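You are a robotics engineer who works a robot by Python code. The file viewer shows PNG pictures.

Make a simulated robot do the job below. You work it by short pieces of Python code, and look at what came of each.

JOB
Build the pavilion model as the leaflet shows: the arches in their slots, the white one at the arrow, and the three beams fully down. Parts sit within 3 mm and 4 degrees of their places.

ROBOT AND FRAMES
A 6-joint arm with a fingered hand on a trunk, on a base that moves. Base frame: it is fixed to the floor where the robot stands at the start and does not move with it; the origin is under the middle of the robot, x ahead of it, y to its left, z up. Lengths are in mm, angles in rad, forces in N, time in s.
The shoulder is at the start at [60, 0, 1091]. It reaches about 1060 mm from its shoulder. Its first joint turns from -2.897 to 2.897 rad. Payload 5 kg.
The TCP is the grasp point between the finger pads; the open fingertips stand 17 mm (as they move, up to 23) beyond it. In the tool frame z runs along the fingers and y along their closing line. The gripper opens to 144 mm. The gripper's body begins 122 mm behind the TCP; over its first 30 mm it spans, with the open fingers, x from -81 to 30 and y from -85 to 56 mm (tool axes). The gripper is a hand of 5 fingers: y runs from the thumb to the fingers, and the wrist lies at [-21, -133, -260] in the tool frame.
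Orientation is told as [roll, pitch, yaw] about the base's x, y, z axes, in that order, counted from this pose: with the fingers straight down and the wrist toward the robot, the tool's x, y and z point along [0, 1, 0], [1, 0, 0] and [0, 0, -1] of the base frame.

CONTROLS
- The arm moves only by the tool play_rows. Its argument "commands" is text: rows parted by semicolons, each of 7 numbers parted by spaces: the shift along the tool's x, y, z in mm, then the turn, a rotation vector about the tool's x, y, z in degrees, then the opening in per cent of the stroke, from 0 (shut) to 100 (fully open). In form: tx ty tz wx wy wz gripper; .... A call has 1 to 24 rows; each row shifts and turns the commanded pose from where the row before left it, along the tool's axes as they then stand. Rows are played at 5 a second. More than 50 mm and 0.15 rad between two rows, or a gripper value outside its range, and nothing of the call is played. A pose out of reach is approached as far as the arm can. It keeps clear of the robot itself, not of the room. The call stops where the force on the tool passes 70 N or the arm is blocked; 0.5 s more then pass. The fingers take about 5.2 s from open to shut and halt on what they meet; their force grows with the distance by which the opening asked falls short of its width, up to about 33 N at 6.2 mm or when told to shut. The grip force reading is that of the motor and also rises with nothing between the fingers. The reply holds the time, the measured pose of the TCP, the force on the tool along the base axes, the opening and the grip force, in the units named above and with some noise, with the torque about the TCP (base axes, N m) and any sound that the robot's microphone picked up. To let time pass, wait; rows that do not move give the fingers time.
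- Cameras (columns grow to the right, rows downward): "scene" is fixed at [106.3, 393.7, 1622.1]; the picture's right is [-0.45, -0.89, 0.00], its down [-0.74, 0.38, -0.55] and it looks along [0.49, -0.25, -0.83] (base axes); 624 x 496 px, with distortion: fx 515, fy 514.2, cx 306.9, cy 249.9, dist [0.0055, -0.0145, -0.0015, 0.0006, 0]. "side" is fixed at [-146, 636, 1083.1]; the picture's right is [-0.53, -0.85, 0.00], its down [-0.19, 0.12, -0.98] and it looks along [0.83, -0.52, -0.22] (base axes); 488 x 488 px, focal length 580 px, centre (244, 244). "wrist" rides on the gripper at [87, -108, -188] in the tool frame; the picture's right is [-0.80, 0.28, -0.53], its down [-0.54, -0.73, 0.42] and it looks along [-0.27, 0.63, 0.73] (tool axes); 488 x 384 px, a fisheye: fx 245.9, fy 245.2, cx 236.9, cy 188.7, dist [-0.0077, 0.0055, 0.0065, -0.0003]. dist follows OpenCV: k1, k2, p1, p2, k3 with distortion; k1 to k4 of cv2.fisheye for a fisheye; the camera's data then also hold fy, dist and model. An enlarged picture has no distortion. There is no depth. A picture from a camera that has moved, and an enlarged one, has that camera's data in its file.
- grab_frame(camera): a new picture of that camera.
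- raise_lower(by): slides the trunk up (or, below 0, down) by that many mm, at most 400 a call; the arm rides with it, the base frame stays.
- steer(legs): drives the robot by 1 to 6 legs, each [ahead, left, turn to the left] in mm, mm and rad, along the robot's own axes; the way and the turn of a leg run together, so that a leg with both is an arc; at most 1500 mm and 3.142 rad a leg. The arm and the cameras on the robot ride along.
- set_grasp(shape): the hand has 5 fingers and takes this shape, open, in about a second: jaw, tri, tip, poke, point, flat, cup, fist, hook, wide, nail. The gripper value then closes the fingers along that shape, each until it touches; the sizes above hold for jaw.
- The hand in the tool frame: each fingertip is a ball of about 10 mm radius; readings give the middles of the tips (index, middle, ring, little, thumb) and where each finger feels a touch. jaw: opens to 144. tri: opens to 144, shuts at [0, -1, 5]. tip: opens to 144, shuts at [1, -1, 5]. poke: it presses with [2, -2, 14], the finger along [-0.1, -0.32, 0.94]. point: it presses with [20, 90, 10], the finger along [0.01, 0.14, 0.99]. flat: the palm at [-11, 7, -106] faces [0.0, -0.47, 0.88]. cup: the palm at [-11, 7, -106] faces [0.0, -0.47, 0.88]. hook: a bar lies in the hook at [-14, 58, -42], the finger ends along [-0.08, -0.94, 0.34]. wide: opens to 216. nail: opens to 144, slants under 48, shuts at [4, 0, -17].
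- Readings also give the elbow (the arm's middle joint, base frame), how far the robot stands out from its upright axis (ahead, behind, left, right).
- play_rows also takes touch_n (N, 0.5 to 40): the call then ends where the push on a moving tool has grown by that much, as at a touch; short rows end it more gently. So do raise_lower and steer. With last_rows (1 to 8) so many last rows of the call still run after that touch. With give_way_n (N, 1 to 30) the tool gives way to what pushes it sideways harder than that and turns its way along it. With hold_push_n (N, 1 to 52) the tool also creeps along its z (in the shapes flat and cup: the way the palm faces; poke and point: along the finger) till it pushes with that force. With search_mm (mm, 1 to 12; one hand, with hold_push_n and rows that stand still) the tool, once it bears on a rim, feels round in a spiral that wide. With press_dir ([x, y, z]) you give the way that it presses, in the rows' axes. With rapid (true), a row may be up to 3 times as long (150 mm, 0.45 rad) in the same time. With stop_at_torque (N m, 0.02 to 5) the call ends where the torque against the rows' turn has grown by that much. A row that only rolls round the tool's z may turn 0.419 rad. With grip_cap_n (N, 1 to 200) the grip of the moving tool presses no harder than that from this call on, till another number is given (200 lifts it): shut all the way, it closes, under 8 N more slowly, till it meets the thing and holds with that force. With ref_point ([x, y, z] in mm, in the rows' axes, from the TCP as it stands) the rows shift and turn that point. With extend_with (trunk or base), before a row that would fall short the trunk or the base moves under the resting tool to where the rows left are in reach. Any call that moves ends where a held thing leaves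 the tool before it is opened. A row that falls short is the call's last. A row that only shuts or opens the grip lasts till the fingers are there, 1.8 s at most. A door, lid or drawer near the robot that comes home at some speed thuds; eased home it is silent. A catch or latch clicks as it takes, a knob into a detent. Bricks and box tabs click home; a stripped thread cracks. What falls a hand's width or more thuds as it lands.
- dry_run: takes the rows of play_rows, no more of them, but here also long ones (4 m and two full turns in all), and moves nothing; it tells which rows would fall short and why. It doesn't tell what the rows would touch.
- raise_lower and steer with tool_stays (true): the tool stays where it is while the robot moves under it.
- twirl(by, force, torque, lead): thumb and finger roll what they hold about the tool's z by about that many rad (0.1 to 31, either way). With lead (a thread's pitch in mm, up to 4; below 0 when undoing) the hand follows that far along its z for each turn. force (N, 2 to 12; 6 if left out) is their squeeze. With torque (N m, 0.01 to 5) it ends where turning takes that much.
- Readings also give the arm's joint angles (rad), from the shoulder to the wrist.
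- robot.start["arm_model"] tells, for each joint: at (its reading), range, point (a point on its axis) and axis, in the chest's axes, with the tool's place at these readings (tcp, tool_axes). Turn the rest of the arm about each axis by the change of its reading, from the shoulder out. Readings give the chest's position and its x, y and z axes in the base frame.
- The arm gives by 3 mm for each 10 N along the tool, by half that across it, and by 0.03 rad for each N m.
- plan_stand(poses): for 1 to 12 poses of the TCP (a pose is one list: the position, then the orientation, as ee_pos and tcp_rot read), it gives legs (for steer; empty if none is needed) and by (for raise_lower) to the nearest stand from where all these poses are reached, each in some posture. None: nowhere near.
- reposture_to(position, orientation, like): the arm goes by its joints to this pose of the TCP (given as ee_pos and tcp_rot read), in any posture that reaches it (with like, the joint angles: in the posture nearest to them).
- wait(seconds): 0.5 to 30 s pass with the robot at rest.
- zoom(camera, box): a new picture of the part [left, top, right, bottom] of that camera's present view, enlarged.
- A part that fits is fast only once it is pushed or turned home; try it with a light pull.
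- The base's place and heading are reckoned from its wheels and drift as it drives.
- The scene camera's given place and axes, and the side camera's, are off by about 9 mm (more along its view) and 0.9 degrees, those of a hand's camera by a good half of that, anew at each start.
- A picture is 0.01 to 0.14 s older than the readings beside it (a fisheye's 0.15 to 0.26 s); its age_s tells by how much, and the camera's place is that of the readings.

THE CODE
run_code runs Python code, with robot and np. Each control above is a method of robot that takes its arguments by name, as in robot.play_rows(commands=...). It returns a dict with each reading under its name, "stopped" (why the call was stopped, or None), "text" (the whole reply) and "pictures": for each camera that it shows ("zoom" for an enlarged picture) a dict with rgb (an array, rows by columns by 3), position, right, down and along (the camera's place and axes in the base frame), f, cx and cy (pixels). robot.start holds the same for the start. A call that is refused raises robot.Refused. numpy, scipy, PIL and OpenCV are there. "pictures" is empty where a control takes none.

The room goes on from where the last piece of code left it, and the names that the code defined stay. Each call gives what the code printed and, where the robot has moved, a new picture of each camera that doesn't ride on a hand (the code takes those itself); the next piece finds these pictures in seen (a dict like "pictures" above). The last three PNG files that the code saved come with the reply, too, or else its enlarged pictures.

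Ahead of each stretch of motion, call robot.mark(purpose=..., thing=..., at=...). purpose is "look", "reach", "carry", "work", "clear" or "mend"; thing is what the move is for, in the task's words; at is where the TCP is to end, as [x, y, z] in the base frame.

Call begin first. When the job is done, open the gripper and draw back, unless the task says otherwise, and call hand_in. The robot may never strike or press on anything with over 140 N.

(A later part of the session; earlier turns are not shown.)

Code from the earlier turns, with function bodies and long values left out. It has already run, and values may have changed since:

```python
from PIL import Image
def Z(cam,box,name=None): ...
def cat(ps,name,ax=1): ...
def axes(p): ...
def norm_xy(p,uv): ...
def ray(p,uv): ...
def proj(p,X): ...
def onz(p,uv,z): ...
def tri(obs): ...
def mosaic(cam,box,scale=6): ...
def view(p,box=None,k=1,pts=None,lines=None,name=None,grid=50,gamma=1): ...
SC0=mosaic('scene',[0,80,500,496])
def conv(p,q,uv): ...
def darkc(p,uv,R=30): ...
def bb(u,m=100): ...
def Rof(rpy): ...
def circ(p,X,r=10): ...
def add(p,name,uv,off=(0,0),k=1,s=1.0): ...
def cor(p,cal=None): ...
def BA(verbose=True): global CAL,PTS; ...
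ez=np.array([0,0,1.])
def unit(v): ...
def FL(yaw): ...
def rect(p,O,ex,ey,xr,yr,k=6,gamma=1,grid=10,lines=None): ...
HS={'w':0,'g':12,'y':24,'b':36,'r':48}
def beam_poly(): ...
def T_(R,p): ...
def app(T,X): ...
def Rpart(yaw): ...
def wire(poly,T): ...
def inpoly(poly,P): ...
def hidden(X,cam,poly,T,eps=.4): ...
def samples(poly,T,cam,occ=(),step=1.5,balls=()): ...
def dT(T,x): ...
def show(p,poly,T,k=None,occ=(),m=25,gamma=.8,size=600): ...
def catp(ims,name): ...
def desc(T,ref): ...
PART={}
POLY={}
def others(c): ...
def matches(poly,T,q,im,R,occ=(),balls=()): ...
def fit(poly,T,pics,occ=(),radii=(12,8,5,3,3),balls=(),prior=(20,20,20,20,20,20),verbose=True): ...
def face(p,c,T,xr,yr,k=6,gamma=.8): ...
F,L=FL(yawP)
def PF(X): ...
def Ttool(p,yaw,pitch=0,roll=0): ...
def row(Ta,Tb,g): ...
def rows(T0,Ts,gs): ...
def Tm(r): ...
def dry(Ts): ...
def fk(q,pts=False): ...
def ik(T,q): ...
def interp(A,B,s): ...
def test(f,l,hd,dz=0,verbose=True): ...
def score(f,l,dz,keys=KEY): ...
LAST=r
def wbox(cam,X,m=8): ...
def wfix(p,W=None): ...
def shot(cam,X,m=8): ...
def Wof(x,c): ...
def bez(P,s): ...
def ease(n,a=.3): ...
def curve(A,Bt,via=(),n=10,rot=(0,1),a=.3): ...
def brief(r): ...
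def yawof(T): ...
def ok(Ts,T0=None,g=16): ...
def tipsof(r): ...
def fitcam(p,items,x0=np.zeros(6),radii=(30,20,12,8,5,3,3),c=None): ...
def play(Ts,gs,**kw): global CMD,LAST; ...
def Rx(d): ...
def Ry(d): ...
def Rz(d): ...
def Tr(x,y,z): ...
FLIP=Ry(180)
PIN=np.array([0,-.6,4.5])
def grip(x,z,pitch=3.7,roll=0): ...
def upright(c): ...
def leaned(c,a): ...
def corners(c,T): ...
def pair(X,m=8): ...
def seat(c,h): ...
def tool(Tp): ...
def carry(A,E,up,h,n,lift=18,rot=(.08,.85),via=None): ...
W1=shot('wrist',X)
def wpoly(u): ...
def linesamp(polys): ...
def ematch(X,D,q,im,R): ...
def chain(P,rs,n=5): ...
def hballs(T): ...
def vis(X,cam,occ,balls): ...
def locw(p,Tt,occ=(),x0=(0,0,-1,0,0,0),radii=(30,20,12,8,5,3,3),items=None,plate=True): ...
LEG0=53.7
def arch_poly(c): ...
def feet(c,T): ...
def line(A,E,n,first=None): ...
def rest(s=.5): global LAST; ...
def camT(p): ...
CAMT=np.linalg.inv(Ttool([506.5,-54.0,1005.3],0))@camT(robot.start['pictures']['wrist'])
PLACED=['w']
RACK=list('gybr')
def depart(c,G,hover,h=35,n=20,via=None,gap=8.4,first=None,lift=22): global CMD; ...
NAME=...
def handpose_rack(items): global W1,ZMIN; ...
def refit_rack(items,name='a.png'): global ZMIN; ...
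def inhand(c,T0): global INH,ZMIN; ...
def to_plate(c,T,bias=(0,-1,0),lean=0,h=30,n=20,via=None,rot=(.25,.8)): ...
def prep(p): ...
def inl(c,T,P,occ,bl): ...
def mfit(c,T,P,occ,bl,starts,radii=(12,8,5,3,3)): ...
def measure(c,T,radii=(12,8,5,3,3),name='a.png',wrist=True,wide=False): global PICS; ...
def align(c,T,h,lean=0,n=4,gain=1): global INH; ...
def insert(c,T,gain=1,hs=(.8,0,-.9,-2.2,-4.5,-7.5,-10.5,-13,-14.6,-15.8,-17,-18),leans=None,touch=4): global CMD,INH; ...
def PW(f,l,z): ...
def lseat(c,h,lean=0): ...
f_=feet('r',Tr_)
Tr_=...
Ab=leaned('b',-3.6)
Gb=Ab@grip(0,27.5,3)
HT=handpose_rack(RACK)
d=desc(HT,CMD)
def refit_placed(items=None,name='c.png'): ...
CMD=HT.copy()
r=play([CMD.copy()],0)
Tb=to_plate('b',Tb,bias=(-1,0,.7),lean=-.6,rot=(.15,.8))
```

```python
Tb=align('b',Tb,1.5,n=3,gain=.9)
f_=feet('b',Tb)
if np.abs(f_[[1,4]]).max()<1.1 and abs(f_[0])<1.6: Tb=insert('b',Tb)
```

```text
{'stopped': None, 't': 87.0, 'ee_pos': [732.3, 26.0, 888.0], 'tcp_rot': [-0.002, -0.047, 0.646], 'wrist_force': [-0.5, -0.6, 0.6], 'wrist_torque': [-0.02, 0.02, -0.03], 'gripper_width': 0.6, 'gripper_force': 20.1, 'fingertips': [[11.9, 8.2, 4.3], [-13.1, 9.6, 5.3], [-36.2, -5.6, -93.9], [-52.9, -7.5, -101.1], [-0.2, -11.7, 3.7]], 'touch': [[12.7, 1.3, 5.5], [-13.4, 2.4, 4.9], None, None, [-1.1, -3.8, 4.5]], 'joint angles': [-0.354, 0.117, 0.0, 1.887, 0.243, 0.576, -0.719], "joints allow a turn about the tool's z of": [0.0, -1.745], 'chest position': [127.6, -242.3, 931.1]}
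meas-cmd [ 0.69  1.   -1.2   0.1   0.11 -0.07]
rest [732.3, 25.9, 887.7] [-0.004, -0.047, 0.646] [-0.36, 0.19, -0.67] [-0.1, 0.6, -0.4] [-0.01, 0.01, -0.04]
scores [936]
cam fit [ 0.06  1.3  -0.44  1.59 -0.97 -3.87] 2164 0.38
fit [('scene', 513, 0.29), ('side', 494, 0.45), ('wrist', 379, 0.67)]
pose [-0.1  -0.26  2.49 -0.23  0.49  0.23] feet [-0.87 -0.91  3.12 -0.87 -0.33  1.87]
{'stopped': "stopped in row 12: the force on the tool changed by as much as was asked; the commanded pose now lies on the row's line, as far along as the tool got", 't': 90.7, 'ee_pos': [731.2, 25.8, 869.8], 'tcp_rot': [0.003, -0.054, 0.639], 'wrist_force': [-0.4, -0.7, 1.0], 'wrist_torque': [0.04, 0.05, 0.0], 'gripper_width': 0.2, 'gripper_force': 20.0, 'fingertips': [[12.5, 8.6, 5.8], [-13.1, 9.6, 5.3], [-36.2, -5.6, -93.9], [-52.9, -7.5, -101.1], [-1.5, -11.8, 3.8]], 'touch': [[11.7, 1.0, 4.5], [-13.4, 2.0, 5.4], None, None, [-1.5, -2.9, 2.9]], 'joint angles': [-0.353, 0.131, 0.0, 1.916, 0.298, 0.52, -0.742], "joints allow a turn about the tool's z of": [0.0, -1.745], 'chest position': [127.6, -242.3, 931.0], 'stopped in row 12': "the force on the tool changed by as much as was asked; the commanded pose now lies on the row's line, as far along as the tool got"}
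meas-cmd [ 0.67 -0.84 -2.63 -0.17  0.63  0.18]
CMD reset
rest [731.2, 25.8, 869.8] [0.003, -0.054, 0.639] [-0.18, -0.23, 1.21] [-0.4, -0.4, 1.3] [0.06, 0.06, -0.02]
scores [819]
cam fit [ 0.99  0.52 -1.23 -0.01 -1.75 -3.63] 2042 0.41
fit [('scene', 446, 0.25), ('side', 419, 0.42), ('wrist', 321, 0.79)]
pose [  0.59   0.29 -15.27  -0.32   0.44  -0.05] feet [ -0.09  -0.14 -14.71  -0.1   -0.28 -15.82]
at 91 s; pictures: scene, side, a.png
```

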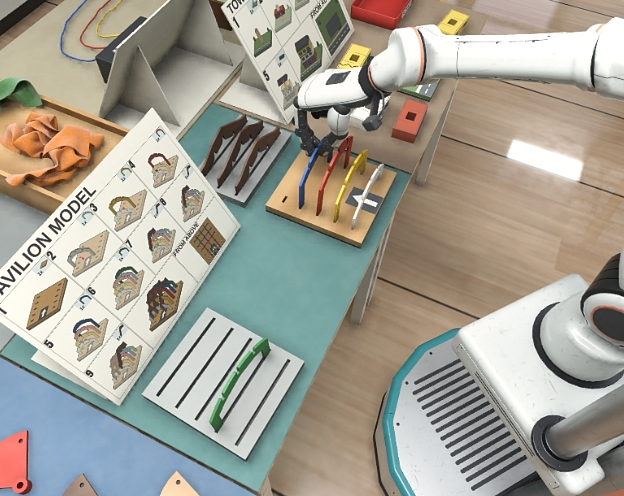

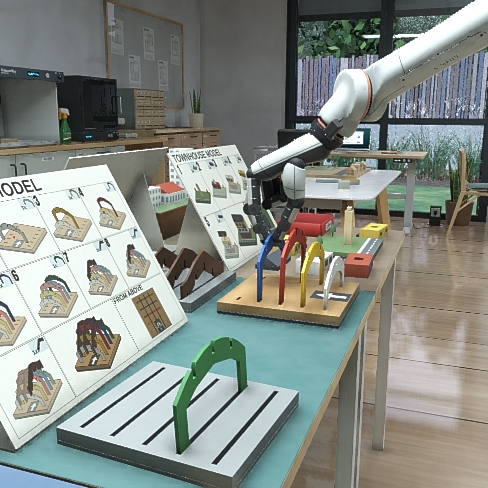

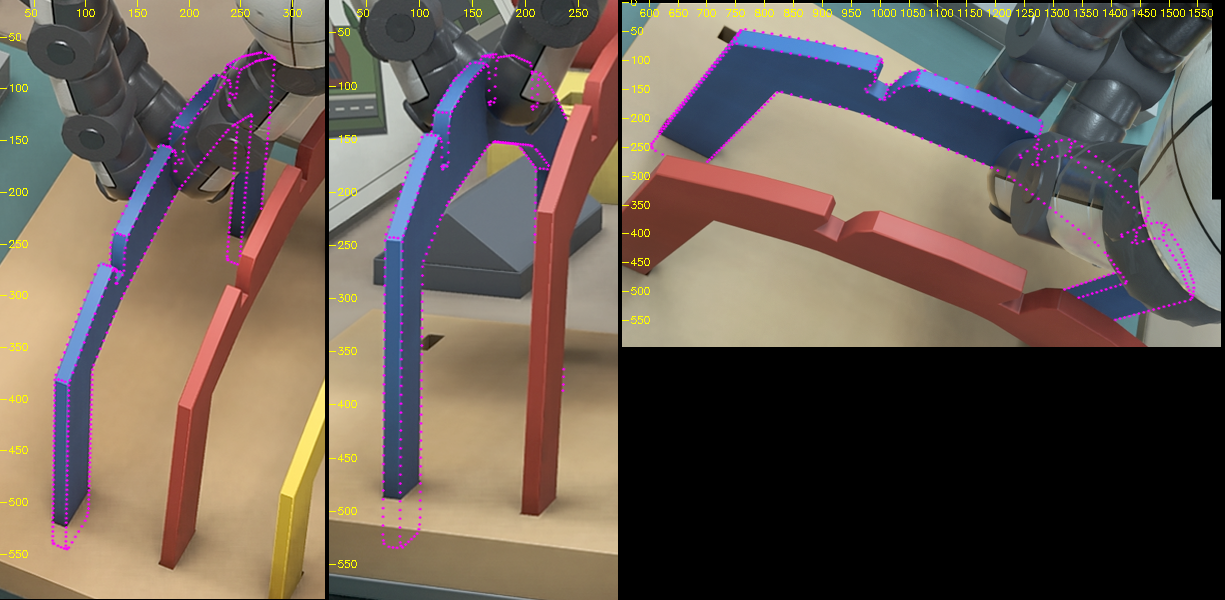

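```python
PART['b']=Tb;PLACED.append('b');CMD=camT(PICS[2])@np.linalg.inv(CAMT)
def depart(c,G,hover,h=35,n=20,via=None,gap=8.4,first=None,lift=22,gap0=None,rot=(.08,.85)):
    global CMD
    robot.mark(purpose='clear',thing=NAME[PLACED[-1]],at=(CMD[:3,3]+ez*25).tolist())
    r=play(first or [CMD.copy()],gap0 or gap)
    Hh=Tr(0,0,hover)@G
    robot.mark(purpose='reach',thing=NAME[c],at=G[:3,3].tolist())
    Ts=carry(CMD,Hh,ez,h,n,lift=lift,via=via,rot=rot);print(np.array([PF(T[:3,3]) for T in Ts]).round().tolist())
    r=play(Ts,[gap0 or gap]*(n//3)+[gap]*(n-n//3));rest()
Ag=leaned('g',-3.9);Gg=Ag@grip(0,28,2.2)
depart('g',Gg,26,h=25,n=19,lift=26,gap0=6.5,first=[Tr(*(F*.8))@CMD],via=[PW(20,260,890)])
HT=handpose_rack(RACK);d=desc(HT,CMD);print(d);print(desc(Gg@Tr(*PIN)@FLIP,PART['g']))
refit_placed()
```

```text
{'stopped': None, 't': 92.5, 'ee_pos': [731.2, 25.8, 869.4], 'tcp_rot': [0.003, -0.052, 0.638], 'wrist_force': [0.4, 0.2, -0.3], 'wrist_torque': [0.03, 0.0, -0.02], 'gripper_width': 9.1, 'gripper_force': 0.0, 'fingertips': [[12.5, 14.1, 6.4], [-12.7, 13.7, 4.8], [-34.7, -8.9, -86.4], [-52.9, -9.8, -94.2], [0.7, -16.2, 3.9]], 'joint angles': [-0.353, 0.131, 0.0, 1.918, 0.297, 0.52, -0.74], "joints allow a turn about the tool's z of": [0.0, -1.745], 'chest position': [127.7, -242.2, 931.1]}
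meas-cmd [-0.02 -0.82  0.36  0.11 -0.    0.06]
[[43.0, 0.0, 871.0], [43.0, 0.0, 876.0], [43.0, 0.0, 888.0], [42.0, 4.0, 906.0], [39.0, 30.0, 911.0], [35.0, 65.0, 911.0], [30.0, 105.0, 909.0], [24.0, 150.0, 906.0], [17.0, 197.0, 903.0], [9.0, 244.0, 899.0], [1.0, 291.0, 896.0], [-7.0, 335.0, 892.0], [-15.0, 375.0, 889.0], [-22.0, 409.0, 886.0], [-27.0, 435.0, 882.0], [-32.0, 454.0, 878.0], [-34.0, 465.0, 874.0], [-35.0, 469.0, 871.0], [-35.0, 469.0, 869.0]]
{'stopped': None, 't': 97.4, 'ee_pos': [381.7, 346.1, 866.4], 'tcp_rot': [-0.006, 0.03, 0.597], 'wrist_force': [-0.4, -0.5, -0.7], 'wrist_torque': [0.02, -0.02, -0.02], 'gripper_width': 12.2, 'gripper_force': 0.1, 'fingertips': [[12.5, 16.6, 6.6], [-13.0, 15.5, 5.6], [-36.1, -9.6, -78.6], [-52.3, -11.4, -87.8], [-0.4, -17.6, 4.1]], 'joint angles': [-1.368, 0.237, 0.0, 1.761, -0.857, 0.908, 0.902], "joints allow a turn about the tool's z of": [1.745, -0.524], 'chest position': [127.8, -242.4, 932.1]}
meas-cmd [-1.15  0.69  4.1  -0.16 -0.45 -0.32]
rest [381.7, 346.2, 866.4] [-0.006, 0.03, 0.597] [0.14, 0.02, 0.37] [0.1, -0.3, -0.1] [0.0, -0.03, 0.01]
cam fit [  0.84   3.34  -1.88  -3.46 -12.95  -7.86] 318 0.39
[ 0.93  0.86  3.15 -0.45 -0.87  0.11]
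[-0.48 -0.76 28.    2.67 -0.29 -0.02]
scores [936, 934, 934]
w [ -0.05  -0.05 -15.14  -0.15   0.41   0.07] [ -0.43  -0.28 -14.61  -0.43  -0.1  -15.65]
scores [1114, 1111, 1111]
y [ -0.21   0.06 -14.93  -0.15   0.39  -0.  ] [ -0.74  -0.14 -14.43  -0.74  -0.15 -15.42]
scores [1263, 681, 680]
r [  0.2   -2.78 -15.24   1.64   0.42   0.04] [ -0.55   0.08 -14.66  -0.55   0.19 -15.73]
scores [812, 812, 810]
b [  0.51   0.07 -15.06  -0.17   0.43  -0.03] [ -0.16  -0.16 -14.51  -0.16  -0.24 -15.6 ]
at 98 s; pictures: scene, side, a.png, c.png
```

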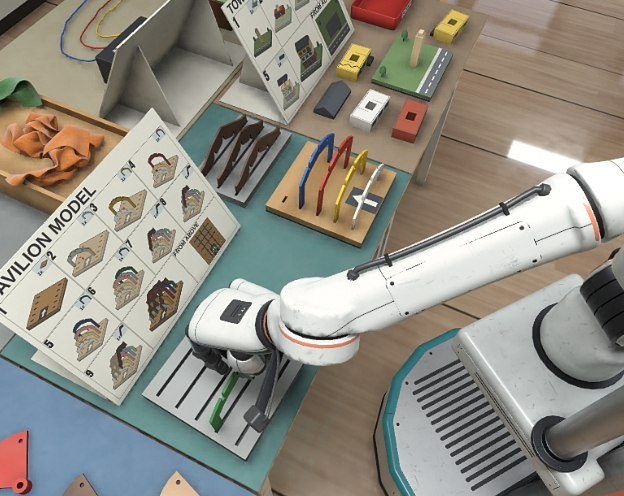

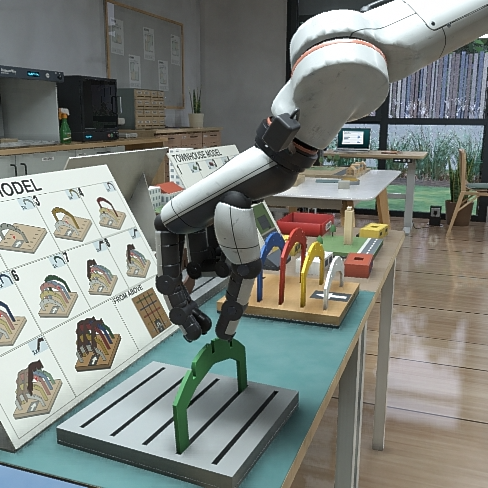

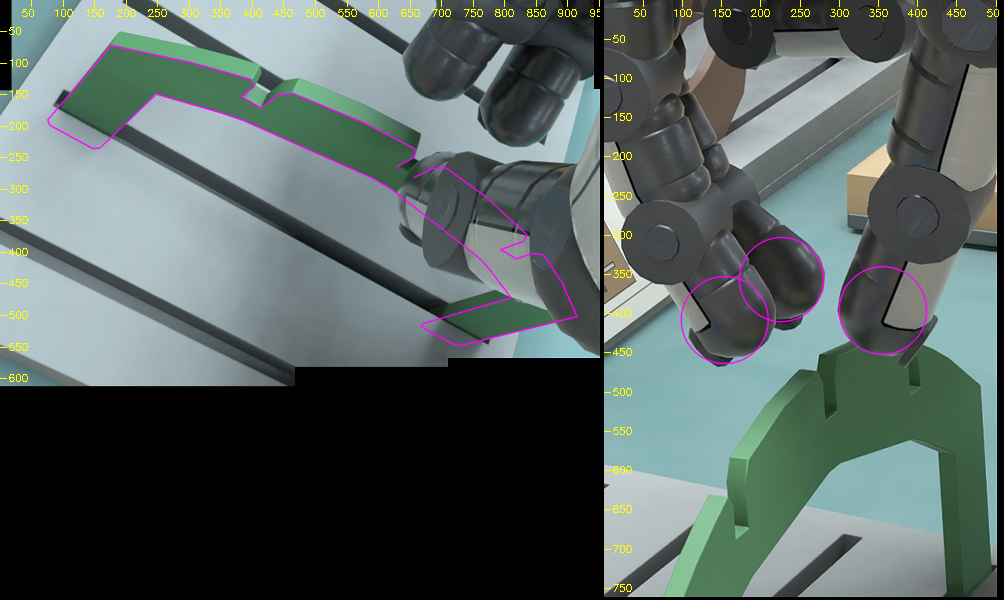

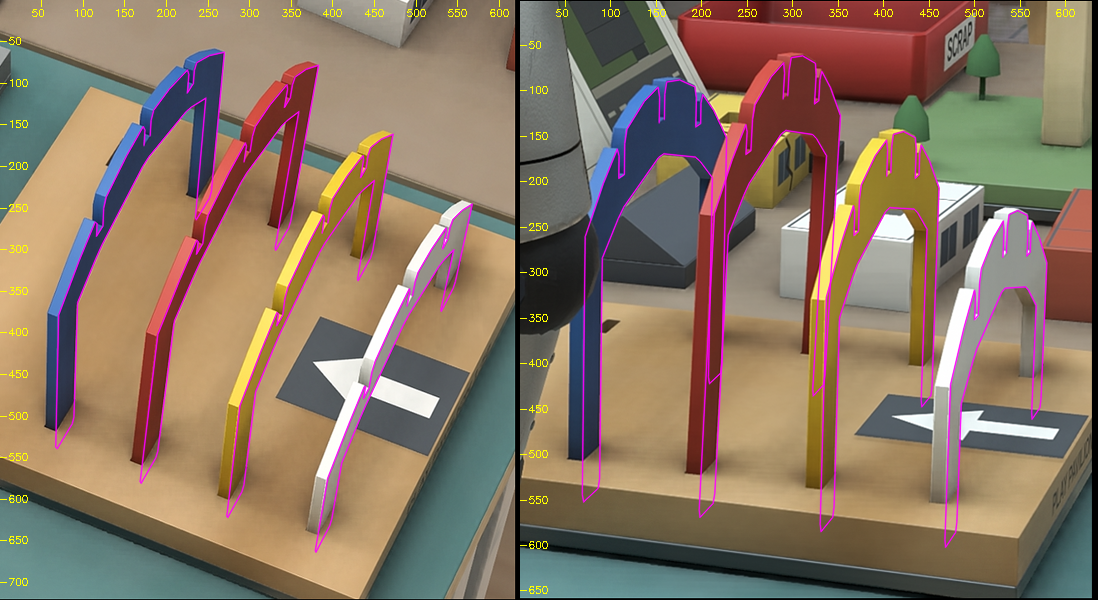

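```python
CMD=interp(HT,Tr(1,3,-1)@Tm(LAST),.5)
r=play(curve(CMD,Gg,[Gg[:3,3]+ez*15,Gg[:3,3]+ez*10],n=6,rot=(0,.6)),8.4)
r=play([CMD.copy()],0)
Tg=inhand('g',Ag)
assert sum(t is not None for t in r['touch'])==3
Tg=leaned('g',desc(Tg,upright('g'))[3])@Ry(.3);INH=np.linalg.inv(CMD)@Tg
Tg=to_plate('g',Tg,bias=(-.8,1,.7),lean=-1.2,rot=(.15,.8),via=[PW(95,300,890),PW(95,220,890)])
```

```text
{'stopped': None, 't': 99.5, 'ee_pos': [381.3, 345.4, 843.8], 'tcp_rot': [0.002, 0.034, 0.585], 'wrist_force': [0.1, -0.3, 0.4], 'wrist_torque': [0.03, -0.02, -0.01], 'gripper_width': 12.2, 'gripper_force': 0.2, 'fingertips': [[12.5, 16.6, 6.6], [-13.0, 15.5, 5.6], [-36.1, -9.6, -78.6], [-52.3, -11.4, -87.8], [-0.4, -17.6, 4.1]], 'joint angles': [-1.365, 0.257, 0.0, 1.791, -0.866, 0.86, 0.962], "joints allow a turn about the tool's z of": [1.745, -0.524], 'chest position': [127.8, -242.4, 932.1]}
meas-cmd [-0.25 -0.14  0.15  0.01 -0.13  0.51]
{'stopped': None, 't': 100.8, 'ee_pos': [381.2, 346.4, 844.7], 'tcp_rot': [0.001, 0.035, 0.585], 'wrist_force': [-0.7, 0.5, 1.0], 'mean force': [0.01, 0.05, 0.08], 'wrist_torque': [0.01, -0.06, -0.03], 'gripper_width': 1.3, 'gripper_force': 20.3, 'fingertips': [[13.0, 8.5, 6.2], [-13.7, 8.9, 4.7], [-34.7, -9.1, -85.1], [-50.3, -9.8, -94.1], [-0.1, -12.6, 2.5]], 'touch': [[12.7, 1.2, 5.9], [-12.6, 1.9, 5.2], None, None, [1.9, -4.2, 3.7]], 'joint angles': [-1.365, 0.258, 0.0, 1.787, -0.867, 0.86, 0.963], "joints allow a turn about the tool's z of": [1.745, -0.524], 'chest position': [127.8, -242.4, 932.1]}
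meas-cmd [ 0.89  0.44 -0.91  0.06 -0.06  0.  ]
fit [('scene', 279, 0.41), ('side', 423, 0.71)]
held [ 0.76 -0.63  0.69  0.79  0.    0.09]
[[-36.0, 552.0, 747.0, -48.0, 388.0, 746.0], [-36.0, 551.0, 763.0, -48.0, 388.0, 762.0], [-19.0, 529.0, 787.0, -31.0, 365.0, 787.0], [15.0, 468.0, 792.0, 5.0, 304.0, 791.0], [49.0, 387.0, 793.0, 41.0, 223.0, 792.0], [71.0, 295.0, 793.0, 67.0, 131.0, 792.0], [81.0, 208.0, 791.0, 80.0, 44.0, 790.0], [82.0, 138.0, 786.0, 82.0, -26.0, 786.0], [81.0, 96.0, 779.0, 81.0, -68.0, 778.0], [81.0, 83.0, 770.0, 81.0, -81.0, 770.0]]
{'stopped': None, 't': 105.6, 'ee_pos': [764.6, 50.3, 864.8], 'tcp_rot': [0.001, 0.002, 0.658], 'wrist_force': [-0.6, 0.1, 0.6], 'wrist_torque': [-0.03, -0.01, 0.04], 'gripper_width': 1.4, 'gripper_force': 20.0, 'fingertips': [[13.0, 8.5, 6.2], [-13.7, 8.9, 4.7], [-36.7, -7.5, -93.0], [-53.1, -7.0, -100.0], [-0.3, -10.5, 2.7]], 'touch': [[12.1, 0.9, 6.2], [-12.9, 2.1, 3.5], None, None, [1.8, -3.8, 4.2]], 'joint angles': [-0.38, 0.272, 0.0, 1.728, 0.164, 0.627, -0.661], "joints allow a turn about the tool's z of": [0.0, -1.745], 'chest position': [128.8, -243.3, 930.0]}
meas-cmd [-0.47  1.89  2.2   0.02  0.03  0.01]
rest [764.6, 50.2, 864.5] [0.003, 0.004, 0.658] [-0.21, 0.26, -0.1] [0.4, -0.6, -0.2] [-0.01, 0.0, -0.01]
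scores [211, 281, 206, 263, 282, 198, 767, 768, 351]
cam fit [ 0.66  0.8  -1.59 -2.64 -1.23 -3.66] 2328 0.37
fit [('scene', 369, 0.29), ('side', 442, 0.37), ('wrist', 310, 0.76)]
pose [ 1.02 -0.18  2.6  -3.6  -0.48  0.75] feet [ 1.6  -5.28  2.16  1.59 -3.33  3.31]
at 106 s; pictures: scene, side, b.png, a.png
```

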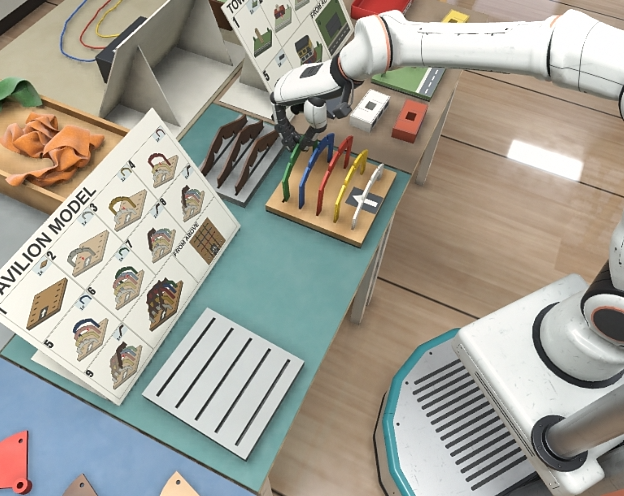

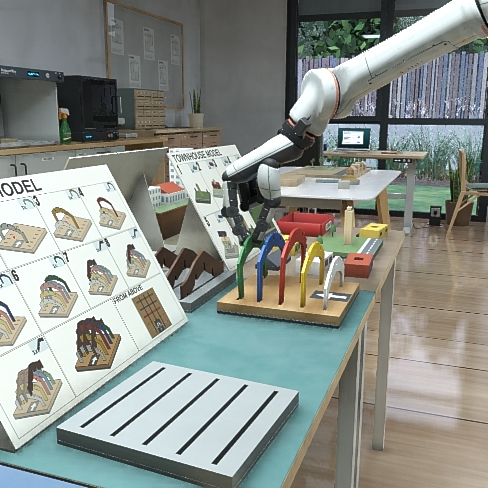

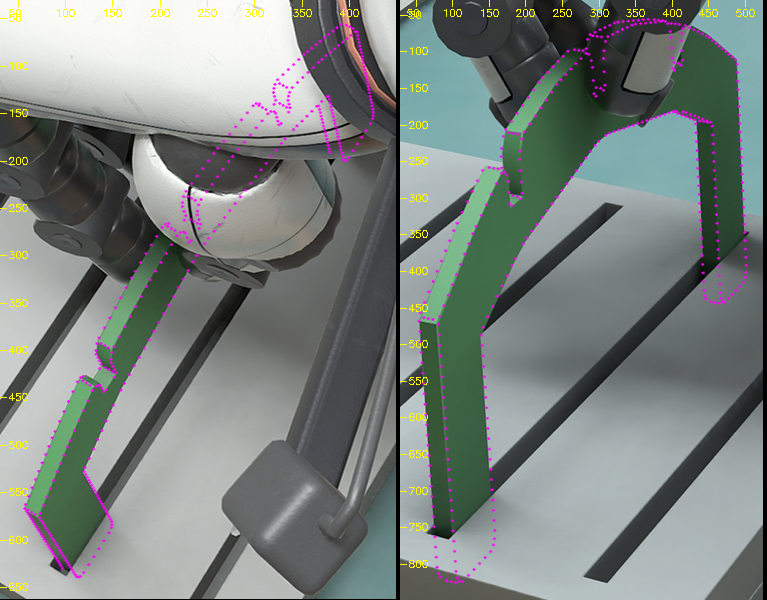

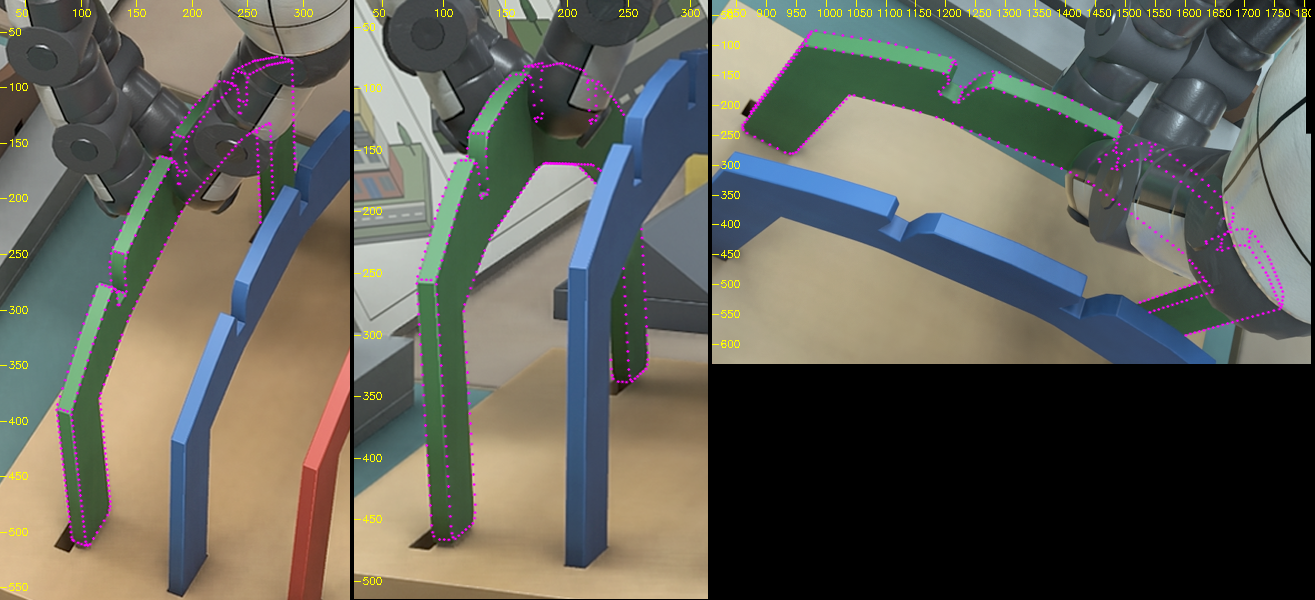

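```python
Tg=align('g',Tg,1.8,lean=-1.3,n=3,gain=.95)
f_=feet('g',Tg)
if np.abs(f_[[1,4]]).max()<1.1 and abs(f_[0])<1.6: Tg=insert('g',Tg,leans=[-1.3]*12)
```

```text
{'stopped': None, 't': 107.4, 'ee_pos': [763.3, 50.4, 865.2], 'tcp_rot': [0.018, -0.035, 0.65], 'wrist_force': [0.0, -0.6, 0.0], 'wrist_torque': [-0.02, -0.02, 0.05], 'gripper_width': 0.5, 'gripper_force': 19.7, 'fingertips': [[12.1, 8.0, 6.1], [-13.7, 8.9, 4.7], [-36.7, -7.5, -93.0], [-53.1, -7.0, -100.0], [0.2, -11.0, 3.5]], 'touch': [[12.0, 0.3, 4.6], [-12.6, 1.8, 5.1], None, None, [0.5, -3.4, 4.2]], 'joint angles': [-0.37, 0.255, 0.0, 1.768, 0.253, 0.572, -0.709], "joints allow a turn about the tool's z of": [0.0, -1.745], 'chest position': [128.9, -243.4, 930.0]}
meas-cmd [ 0.54 -1.03 -1.37 -0.05  0.18 -0.29]
rest [763.3, 50.4, 865.3] [0.018, -0.035, 0.65] [0.23, 0.23, -0.29] [0.3, 0.2, 0.0] [-0.03, 0.01, 0.01]
scores [756]
cam fit [ 0.48 -0.46 -0.1   1.1  -0.33 -4.39] 2270 0.38
fit [('scene', 362, 0.25), ('side', 440, 0.39), ('wrist', 309, 0.86)]
pose [ 0.52  0.68  1.16 -1.19  0.55  0.31] feet [-0.1  -1.08  1.88 -0.11 -0.3   0.47]
{'stopped': "stopped in row 12: the force on the tool changed by as much as was asked; the commanded pose now lies on the row's line, as far along as the tool got", 't': 111.1, 'ee_pos': [762.6, 51.4, 847.5], 'tcp_rot': [0.012, -0.033, 0.643], 'wrist_force': [2.0, -0.6, 0.4], 'wrist_torque': [-0.02, 0.0, 0.02], 'gripper_width': 0.5, 'gripper_force': 20.1, 'fingertips': [[12.1, 8.0, 6.1], [-13.7, 8.9, 4.7], [-36.7, -7.5, -93.0], [-53.1, -7.0, -100.0], [0.2, -11.0, 3.5]], 'touch': [[12.1, 0.9, 4.9], [-13.0, 2.2, 4.5], None, None, [-0.3, -4.3, 4.1]], 'joint angles': [-0.375, 0.269, 0.0, 1.792, 0.274, 0.524, -0.703], "joints allow a turn about the tool's z of": [0.0, -1.745], 'chest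 position': [128.9, -243.4, 930.0], 'stopped in row 12': "the force on the tool changed by as much as was asked; the commanded pose now lies on the row's line, as far along as the tool got"}
meas-cmd [ 0.46 -0.35 -1.39  0.01 -0.04  0.1 ]
CMD reset
rest [762.6, 51.4, 847.6] [0.012, -0.033, 0.643] [1.05, -1.16, 0.93] [1.4, -1.4, 1.4] [-0.02, 0.03, 0.02]
scores [617]
cam fit [-0.47  1.28 -0.79  0.3   1.72 -2.09] 2061 0.47
fit [('scene', 302, 0.25), ('side', 339, 0.42), ('wrist', 265, 0.71)]
pose [ -0.22   0.75 -15.12  -0.97   0.42   0.1 ] feet [ -0.69  -0.49 -14.58  -0.69  -0.25 -15.64]
at 112 s; pictures: scene, side, a.png
```

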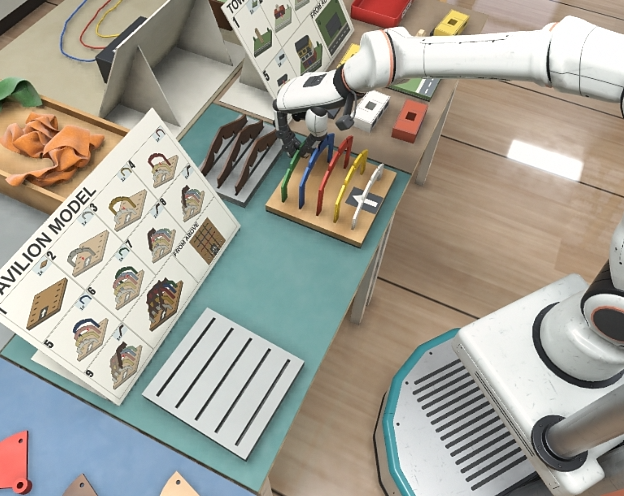

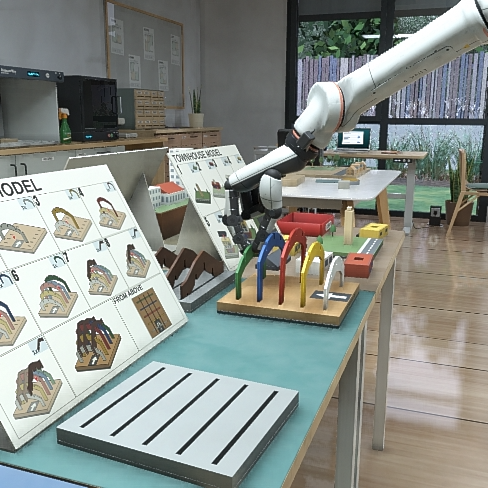

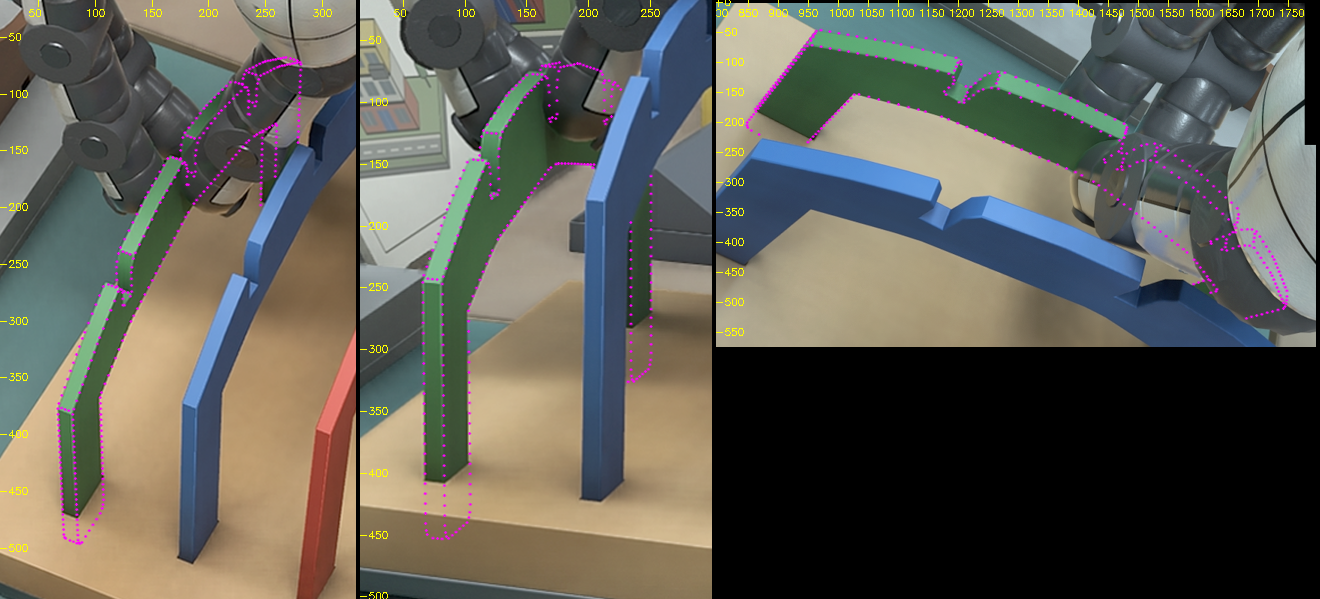

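```python
PART['g']=Tg;PLACED.append('g');CMD=camT(PICS[2])@np.linalg.inv(CAMT)
O=PW(137,583.7,746);ey=unit(PW(287.8,583.7,1004.7)-O)
Image.fromarray(rect(SC0,O,-L,ey,(0,420),(0,180),4,grid=0)).save('a.png')
```

```text
at 112 s; pictures: a.png
```

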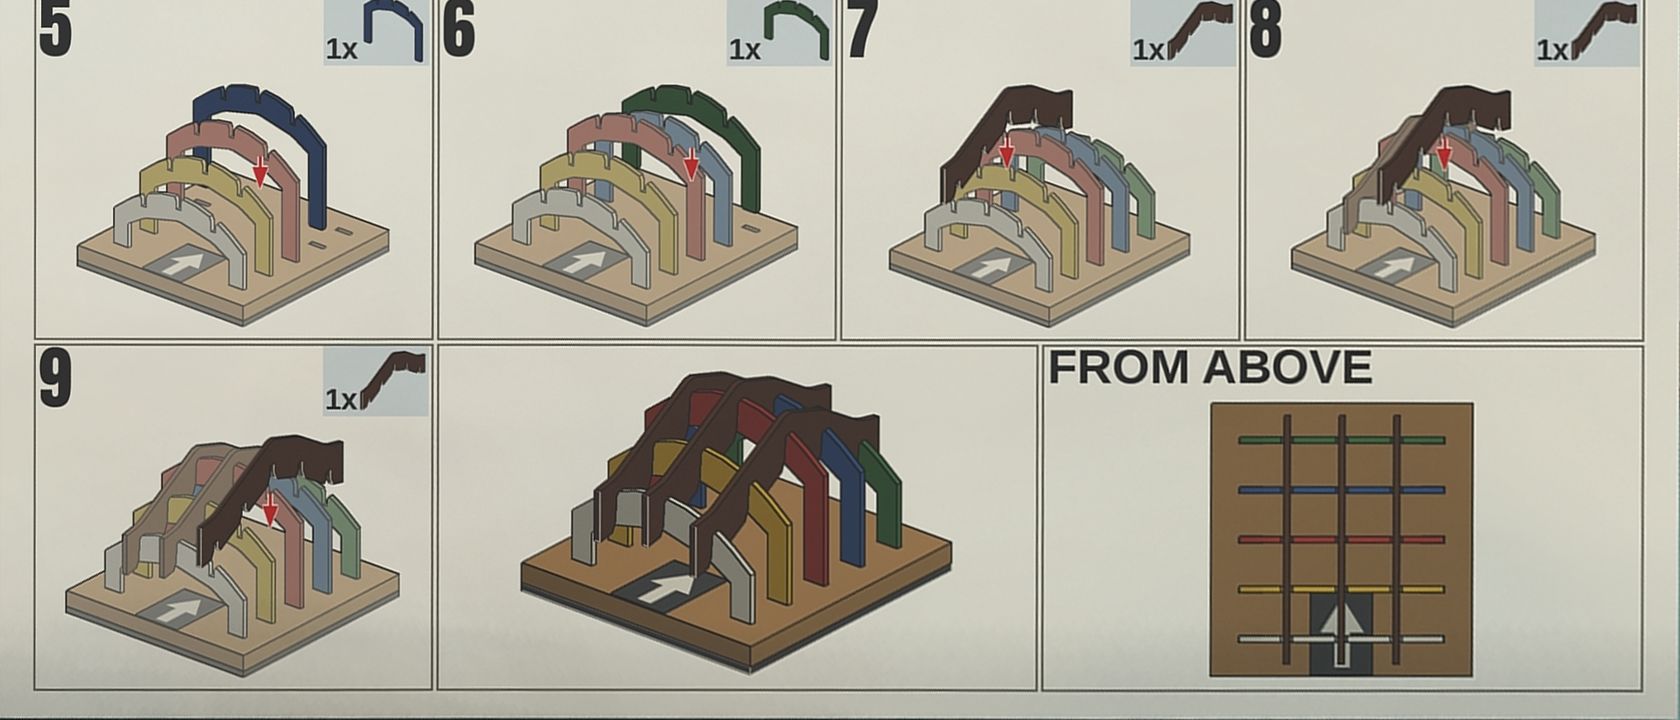

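```python
def bgrip(c,pitch=3.5): return Tr(-18.5,0,10)@(Rz(180) if c=='B' else np.eye(4))@grip(0,0,pitch)
GA=PART['A']@bgrip('A')
robot.mark(purpose='clear',thing='green arch',at=(CMD[:3,3]+ez*35).tolist())
r=play([Tr(*(F*1.2))@CMD],6.5)
robot.mark(purpose='reach',thing='first beam',at=GA[:3,3].tolist())
Hh=Tr(0,0,62)@GA
Ts=carry(CMD,Hh,ez,12,10,lift=24);print(np.array([PF(T[:3,3]) for T in Ts]).round().tolist())
r=play(Ts,[6.5]*4+[30]*6)
LAST=r=robot.set_grasp(shape='tip');brief(r)
```

```text
{'stopped': None, 't': 112.3, 'ee_pos': [763.5, 53.1, 846.3], 'tcp_rot': [0.012, -0.031, 0.643], 'wrist_force': [-0.5, 0.1, 0.0], 'wrist_torque': [0.01, -0.01, 0.0], 'gripper_width': 3.0, 'gripper_force': 0.1, 'fingertips': [[11.9, 11.0, 5.4], [-13.5, 11.0, 5.4], [-36.7, -7.5, -93.0], [-53.1, -7.0, -100.0], [0.3, -13.7, 4.6]], 'touch': [None, None, None, None, [0.8, -4.9, 5.5]], 'joint angles': [-0.377, 0.272, 0.0, 1.787, 0.272, 0.525, -0.702], "joints allow a turn about the tool's z of": [0.0, -1.745], 'chest position': [128.9, -243.4, 930.0]}
meas-cmd [0.78 0.5  1.33 0.11 0.   0.  ]
[[84.0, 2.0, 848.0], [84.0, 2.0, 855.0], [84.0, 2.0, 870.0], [97.0, 4.0, 882.0], [119.0, 9.0, 885.0], [141.0, 14.0, 886.0], [161.0, 19.0, 887.0], [175.0, 22.0, 885.0], [181.0, 23.0, 883.0], [181.0, 24.0, 881.0]]
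{'stopped': None, 't': 114.9, 'ee_pos': [827.1, 130.5, 880.8], 'tcp_rot': [-0.06, -0.059, 0.669], 'wrist_force': [1.1, 0.2, -1.0], 'wrist_torque': [0.03, 0.0, 0.03], 'gripper_width': 41.9, 'gripper_force': 0.0, 'fingertips': [[12.0, 31.0, 6.0], [-11.7, 32.2, 4.4], [-35.0, -10.5, -79.2], [-51.7, -12.4, -87.4], [0.0, -32.5, 3.2]], 'joint angles': [-0.48, 0.461, 0.0, 1.44, -0.016, 0.627, -0.464], "joints allow a turn about the tool's z of": [1.745, -1.222], 'chest position': [129.0, -243.1, 930.0]}
meas-cmd [-0.29  0.47 -0.13 -0.21 -0.04  0.07]
{'stopped': None, 't': 115.8, 'ee_pos': [827.1, 130.4, 880.8], 'tcp_rot': [-0.06, -0.059, 0.669], 'wrist_force': [0.1, 0.4, 0.4], 'wrist_torque': [0.0, 0.02, 0.01], 'gripper_width': 143.3, 'gripper_force': 0.0, 'fingertips': [[0.8, 80.6, 4.0], [-13.3, -3.9, -62.2], [-35.0, -10.5, -79.2], [-51.7, -12.4, -87.4], [0.7, -81.9, 2.8]], 'joint angles': [-0.48, 0.461, 0.0, 1.44, -0.016, 0.627, -0.463], 'chest position': [129.0, -243.1, 930.0]}
at 116 s; pictures: scene, side
```

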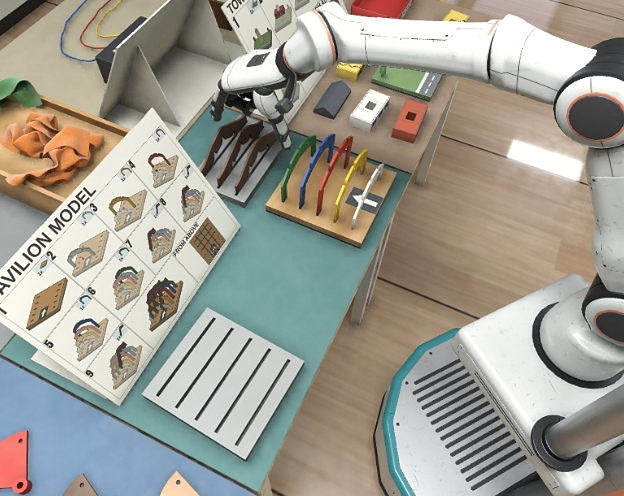

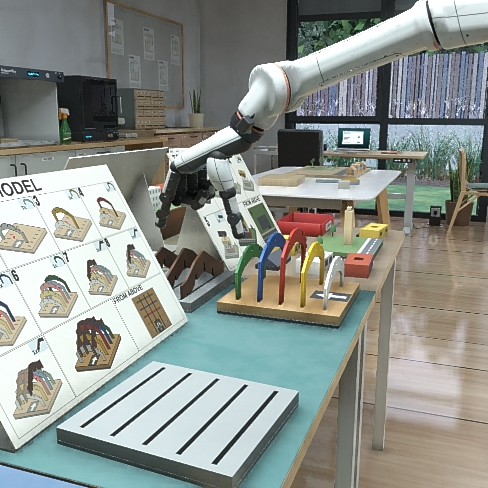

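```python
HAND=chain([(0,11,5),(3,23,-14),(8,37,-47),(16,38,-100)],[11,13,14,14])+chain([(0,-11,4),(1,-30,-23),(3,-50,-62),(5,-50,-95),(5,-45,-130)],[12,15,17,27,27])+[(np.array([x,y,z]),30) for x in(0,-25,-52) for y,z in((30,-115),(0,-132),(-30,-150),(-60,-170),(-90,-200))]+[(np.array([x,y,z]),14) for x in(-13,-35,-55) for y,z in((30,-75),(25,-52),(5,-55),(-10,-65))]
r=play(line(CMD,Tr(0,0,27)@GA,24),10);rest()
BR=list('ABC')
def handpose_beams():
    global W1
    items=BR+PLACED
    X=np.concatenate([corners(c,PART[c]) for c in BR+['g','b']]);W1=shot('wrist',X,6)
    W1=locw(W1,Tm(LAST),[(POLY[k],PART[k]) for k in items],x0=(.5,.5,-1,0,0,-3),items=items,radii=(16,12,8,5,3,3))
    HT=camT(W1)@np.linalg.inv(CAMT);tips=app(HT,LAST['fingertips'])[[0,4]]
    I1=shot('side',np.r_[tips+ez*40,tips-ez*40],25);q=cor(W1)
    catp([view(W1,None,700/max(W1['rgb'].shape),lines=[proj(q,wire(POLY[c],PART[c])[0]) for c in items],gamma=.7),view(I1,None,600/max(I1['rgb'].shape),circ(cor(I1),tips),gamma=.7)],'a.png')
    return HT
refit_placed()
HT=handpose_beams();print(desc(HT,CMD))
```

```text
{'stopped': None, 't': 123.0, 'ee_pos': [827.9, 130.1, 845.6], 'tcp_rot': [-0.061, -0.056, 0.671], 'wrist_force': [0.3, 0.2, -0.3], 'wrist_torque': [0.01, 0.01, -0.01], 'gripper_width': 12.8, 'gripper_force': 0.2, 'fingertips': [[1.6, 15.8, 5.6], [-12.0, -4.8, -67.2], [-35.0, -10.5, -79.2], [-51.7, -12.4, -87.4], [0.1, -18.2, 4.2]], 'joint angles': [-0.48, 0.49, 0.0, 1.482, 0.026, 0.545, -0.464], "joints allow a turn about the tool's z of": [0.0, -1.222], 'chest position': [129.1, -243.1, 930.0]}
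meas-cmd [-0.68  0.39  0.26  0.16 -0.05 -0.12]
rest [827.9, 130.1, 845.8] [-0.061, -0.056, 0.671] [-0.19, -0.12, 0.07] [-0.6, -0.2, 0.1] [-0.03, 0.0, 0.01]
scores [932, 931, 931]
w [ -0.02  -0.04 -15.15  -0.14   0.45   0.08] [ -0.44  -0.27 -14.58  -0.44  -0.07 -15.72]
scores [1131, 1129, 1129]
y [ -0.05   0.1  -15.09  -0.16   0.38  -0.03] [ -0.57  -0.08 -14.61  -0.57  -0.15 -15.58]
scores [1269, 675, 665]
r [  0.03  -2.83 -15.12   1.65   0.43   0.06] [ -0.73   0.01 -14.53  -0.74   0.17 -15.63]
scores [1070, 289, 1071]
b [  0.42  -2.41 -15.03   1.6    0.35   0.07] [ -0.13  -0.   -14.55  -0.13   0.2  -15.44]
scores [924, 924, 924]
g [ -0.32   1.7  -14.97  -1.85   0.32   0.1 ] [ -0.68  -0.54 -14.52  -0.68  -0.29 -15.35]
cam fit [ 1.32  0.72 -1.72 -1.72 -0.04 -3.33] 1539 0.19
[ 0.1   0.95  0.7  -0.06 -0.1   0.  ]
at 124 s; pictures: scene, side, c.png, a.png
```

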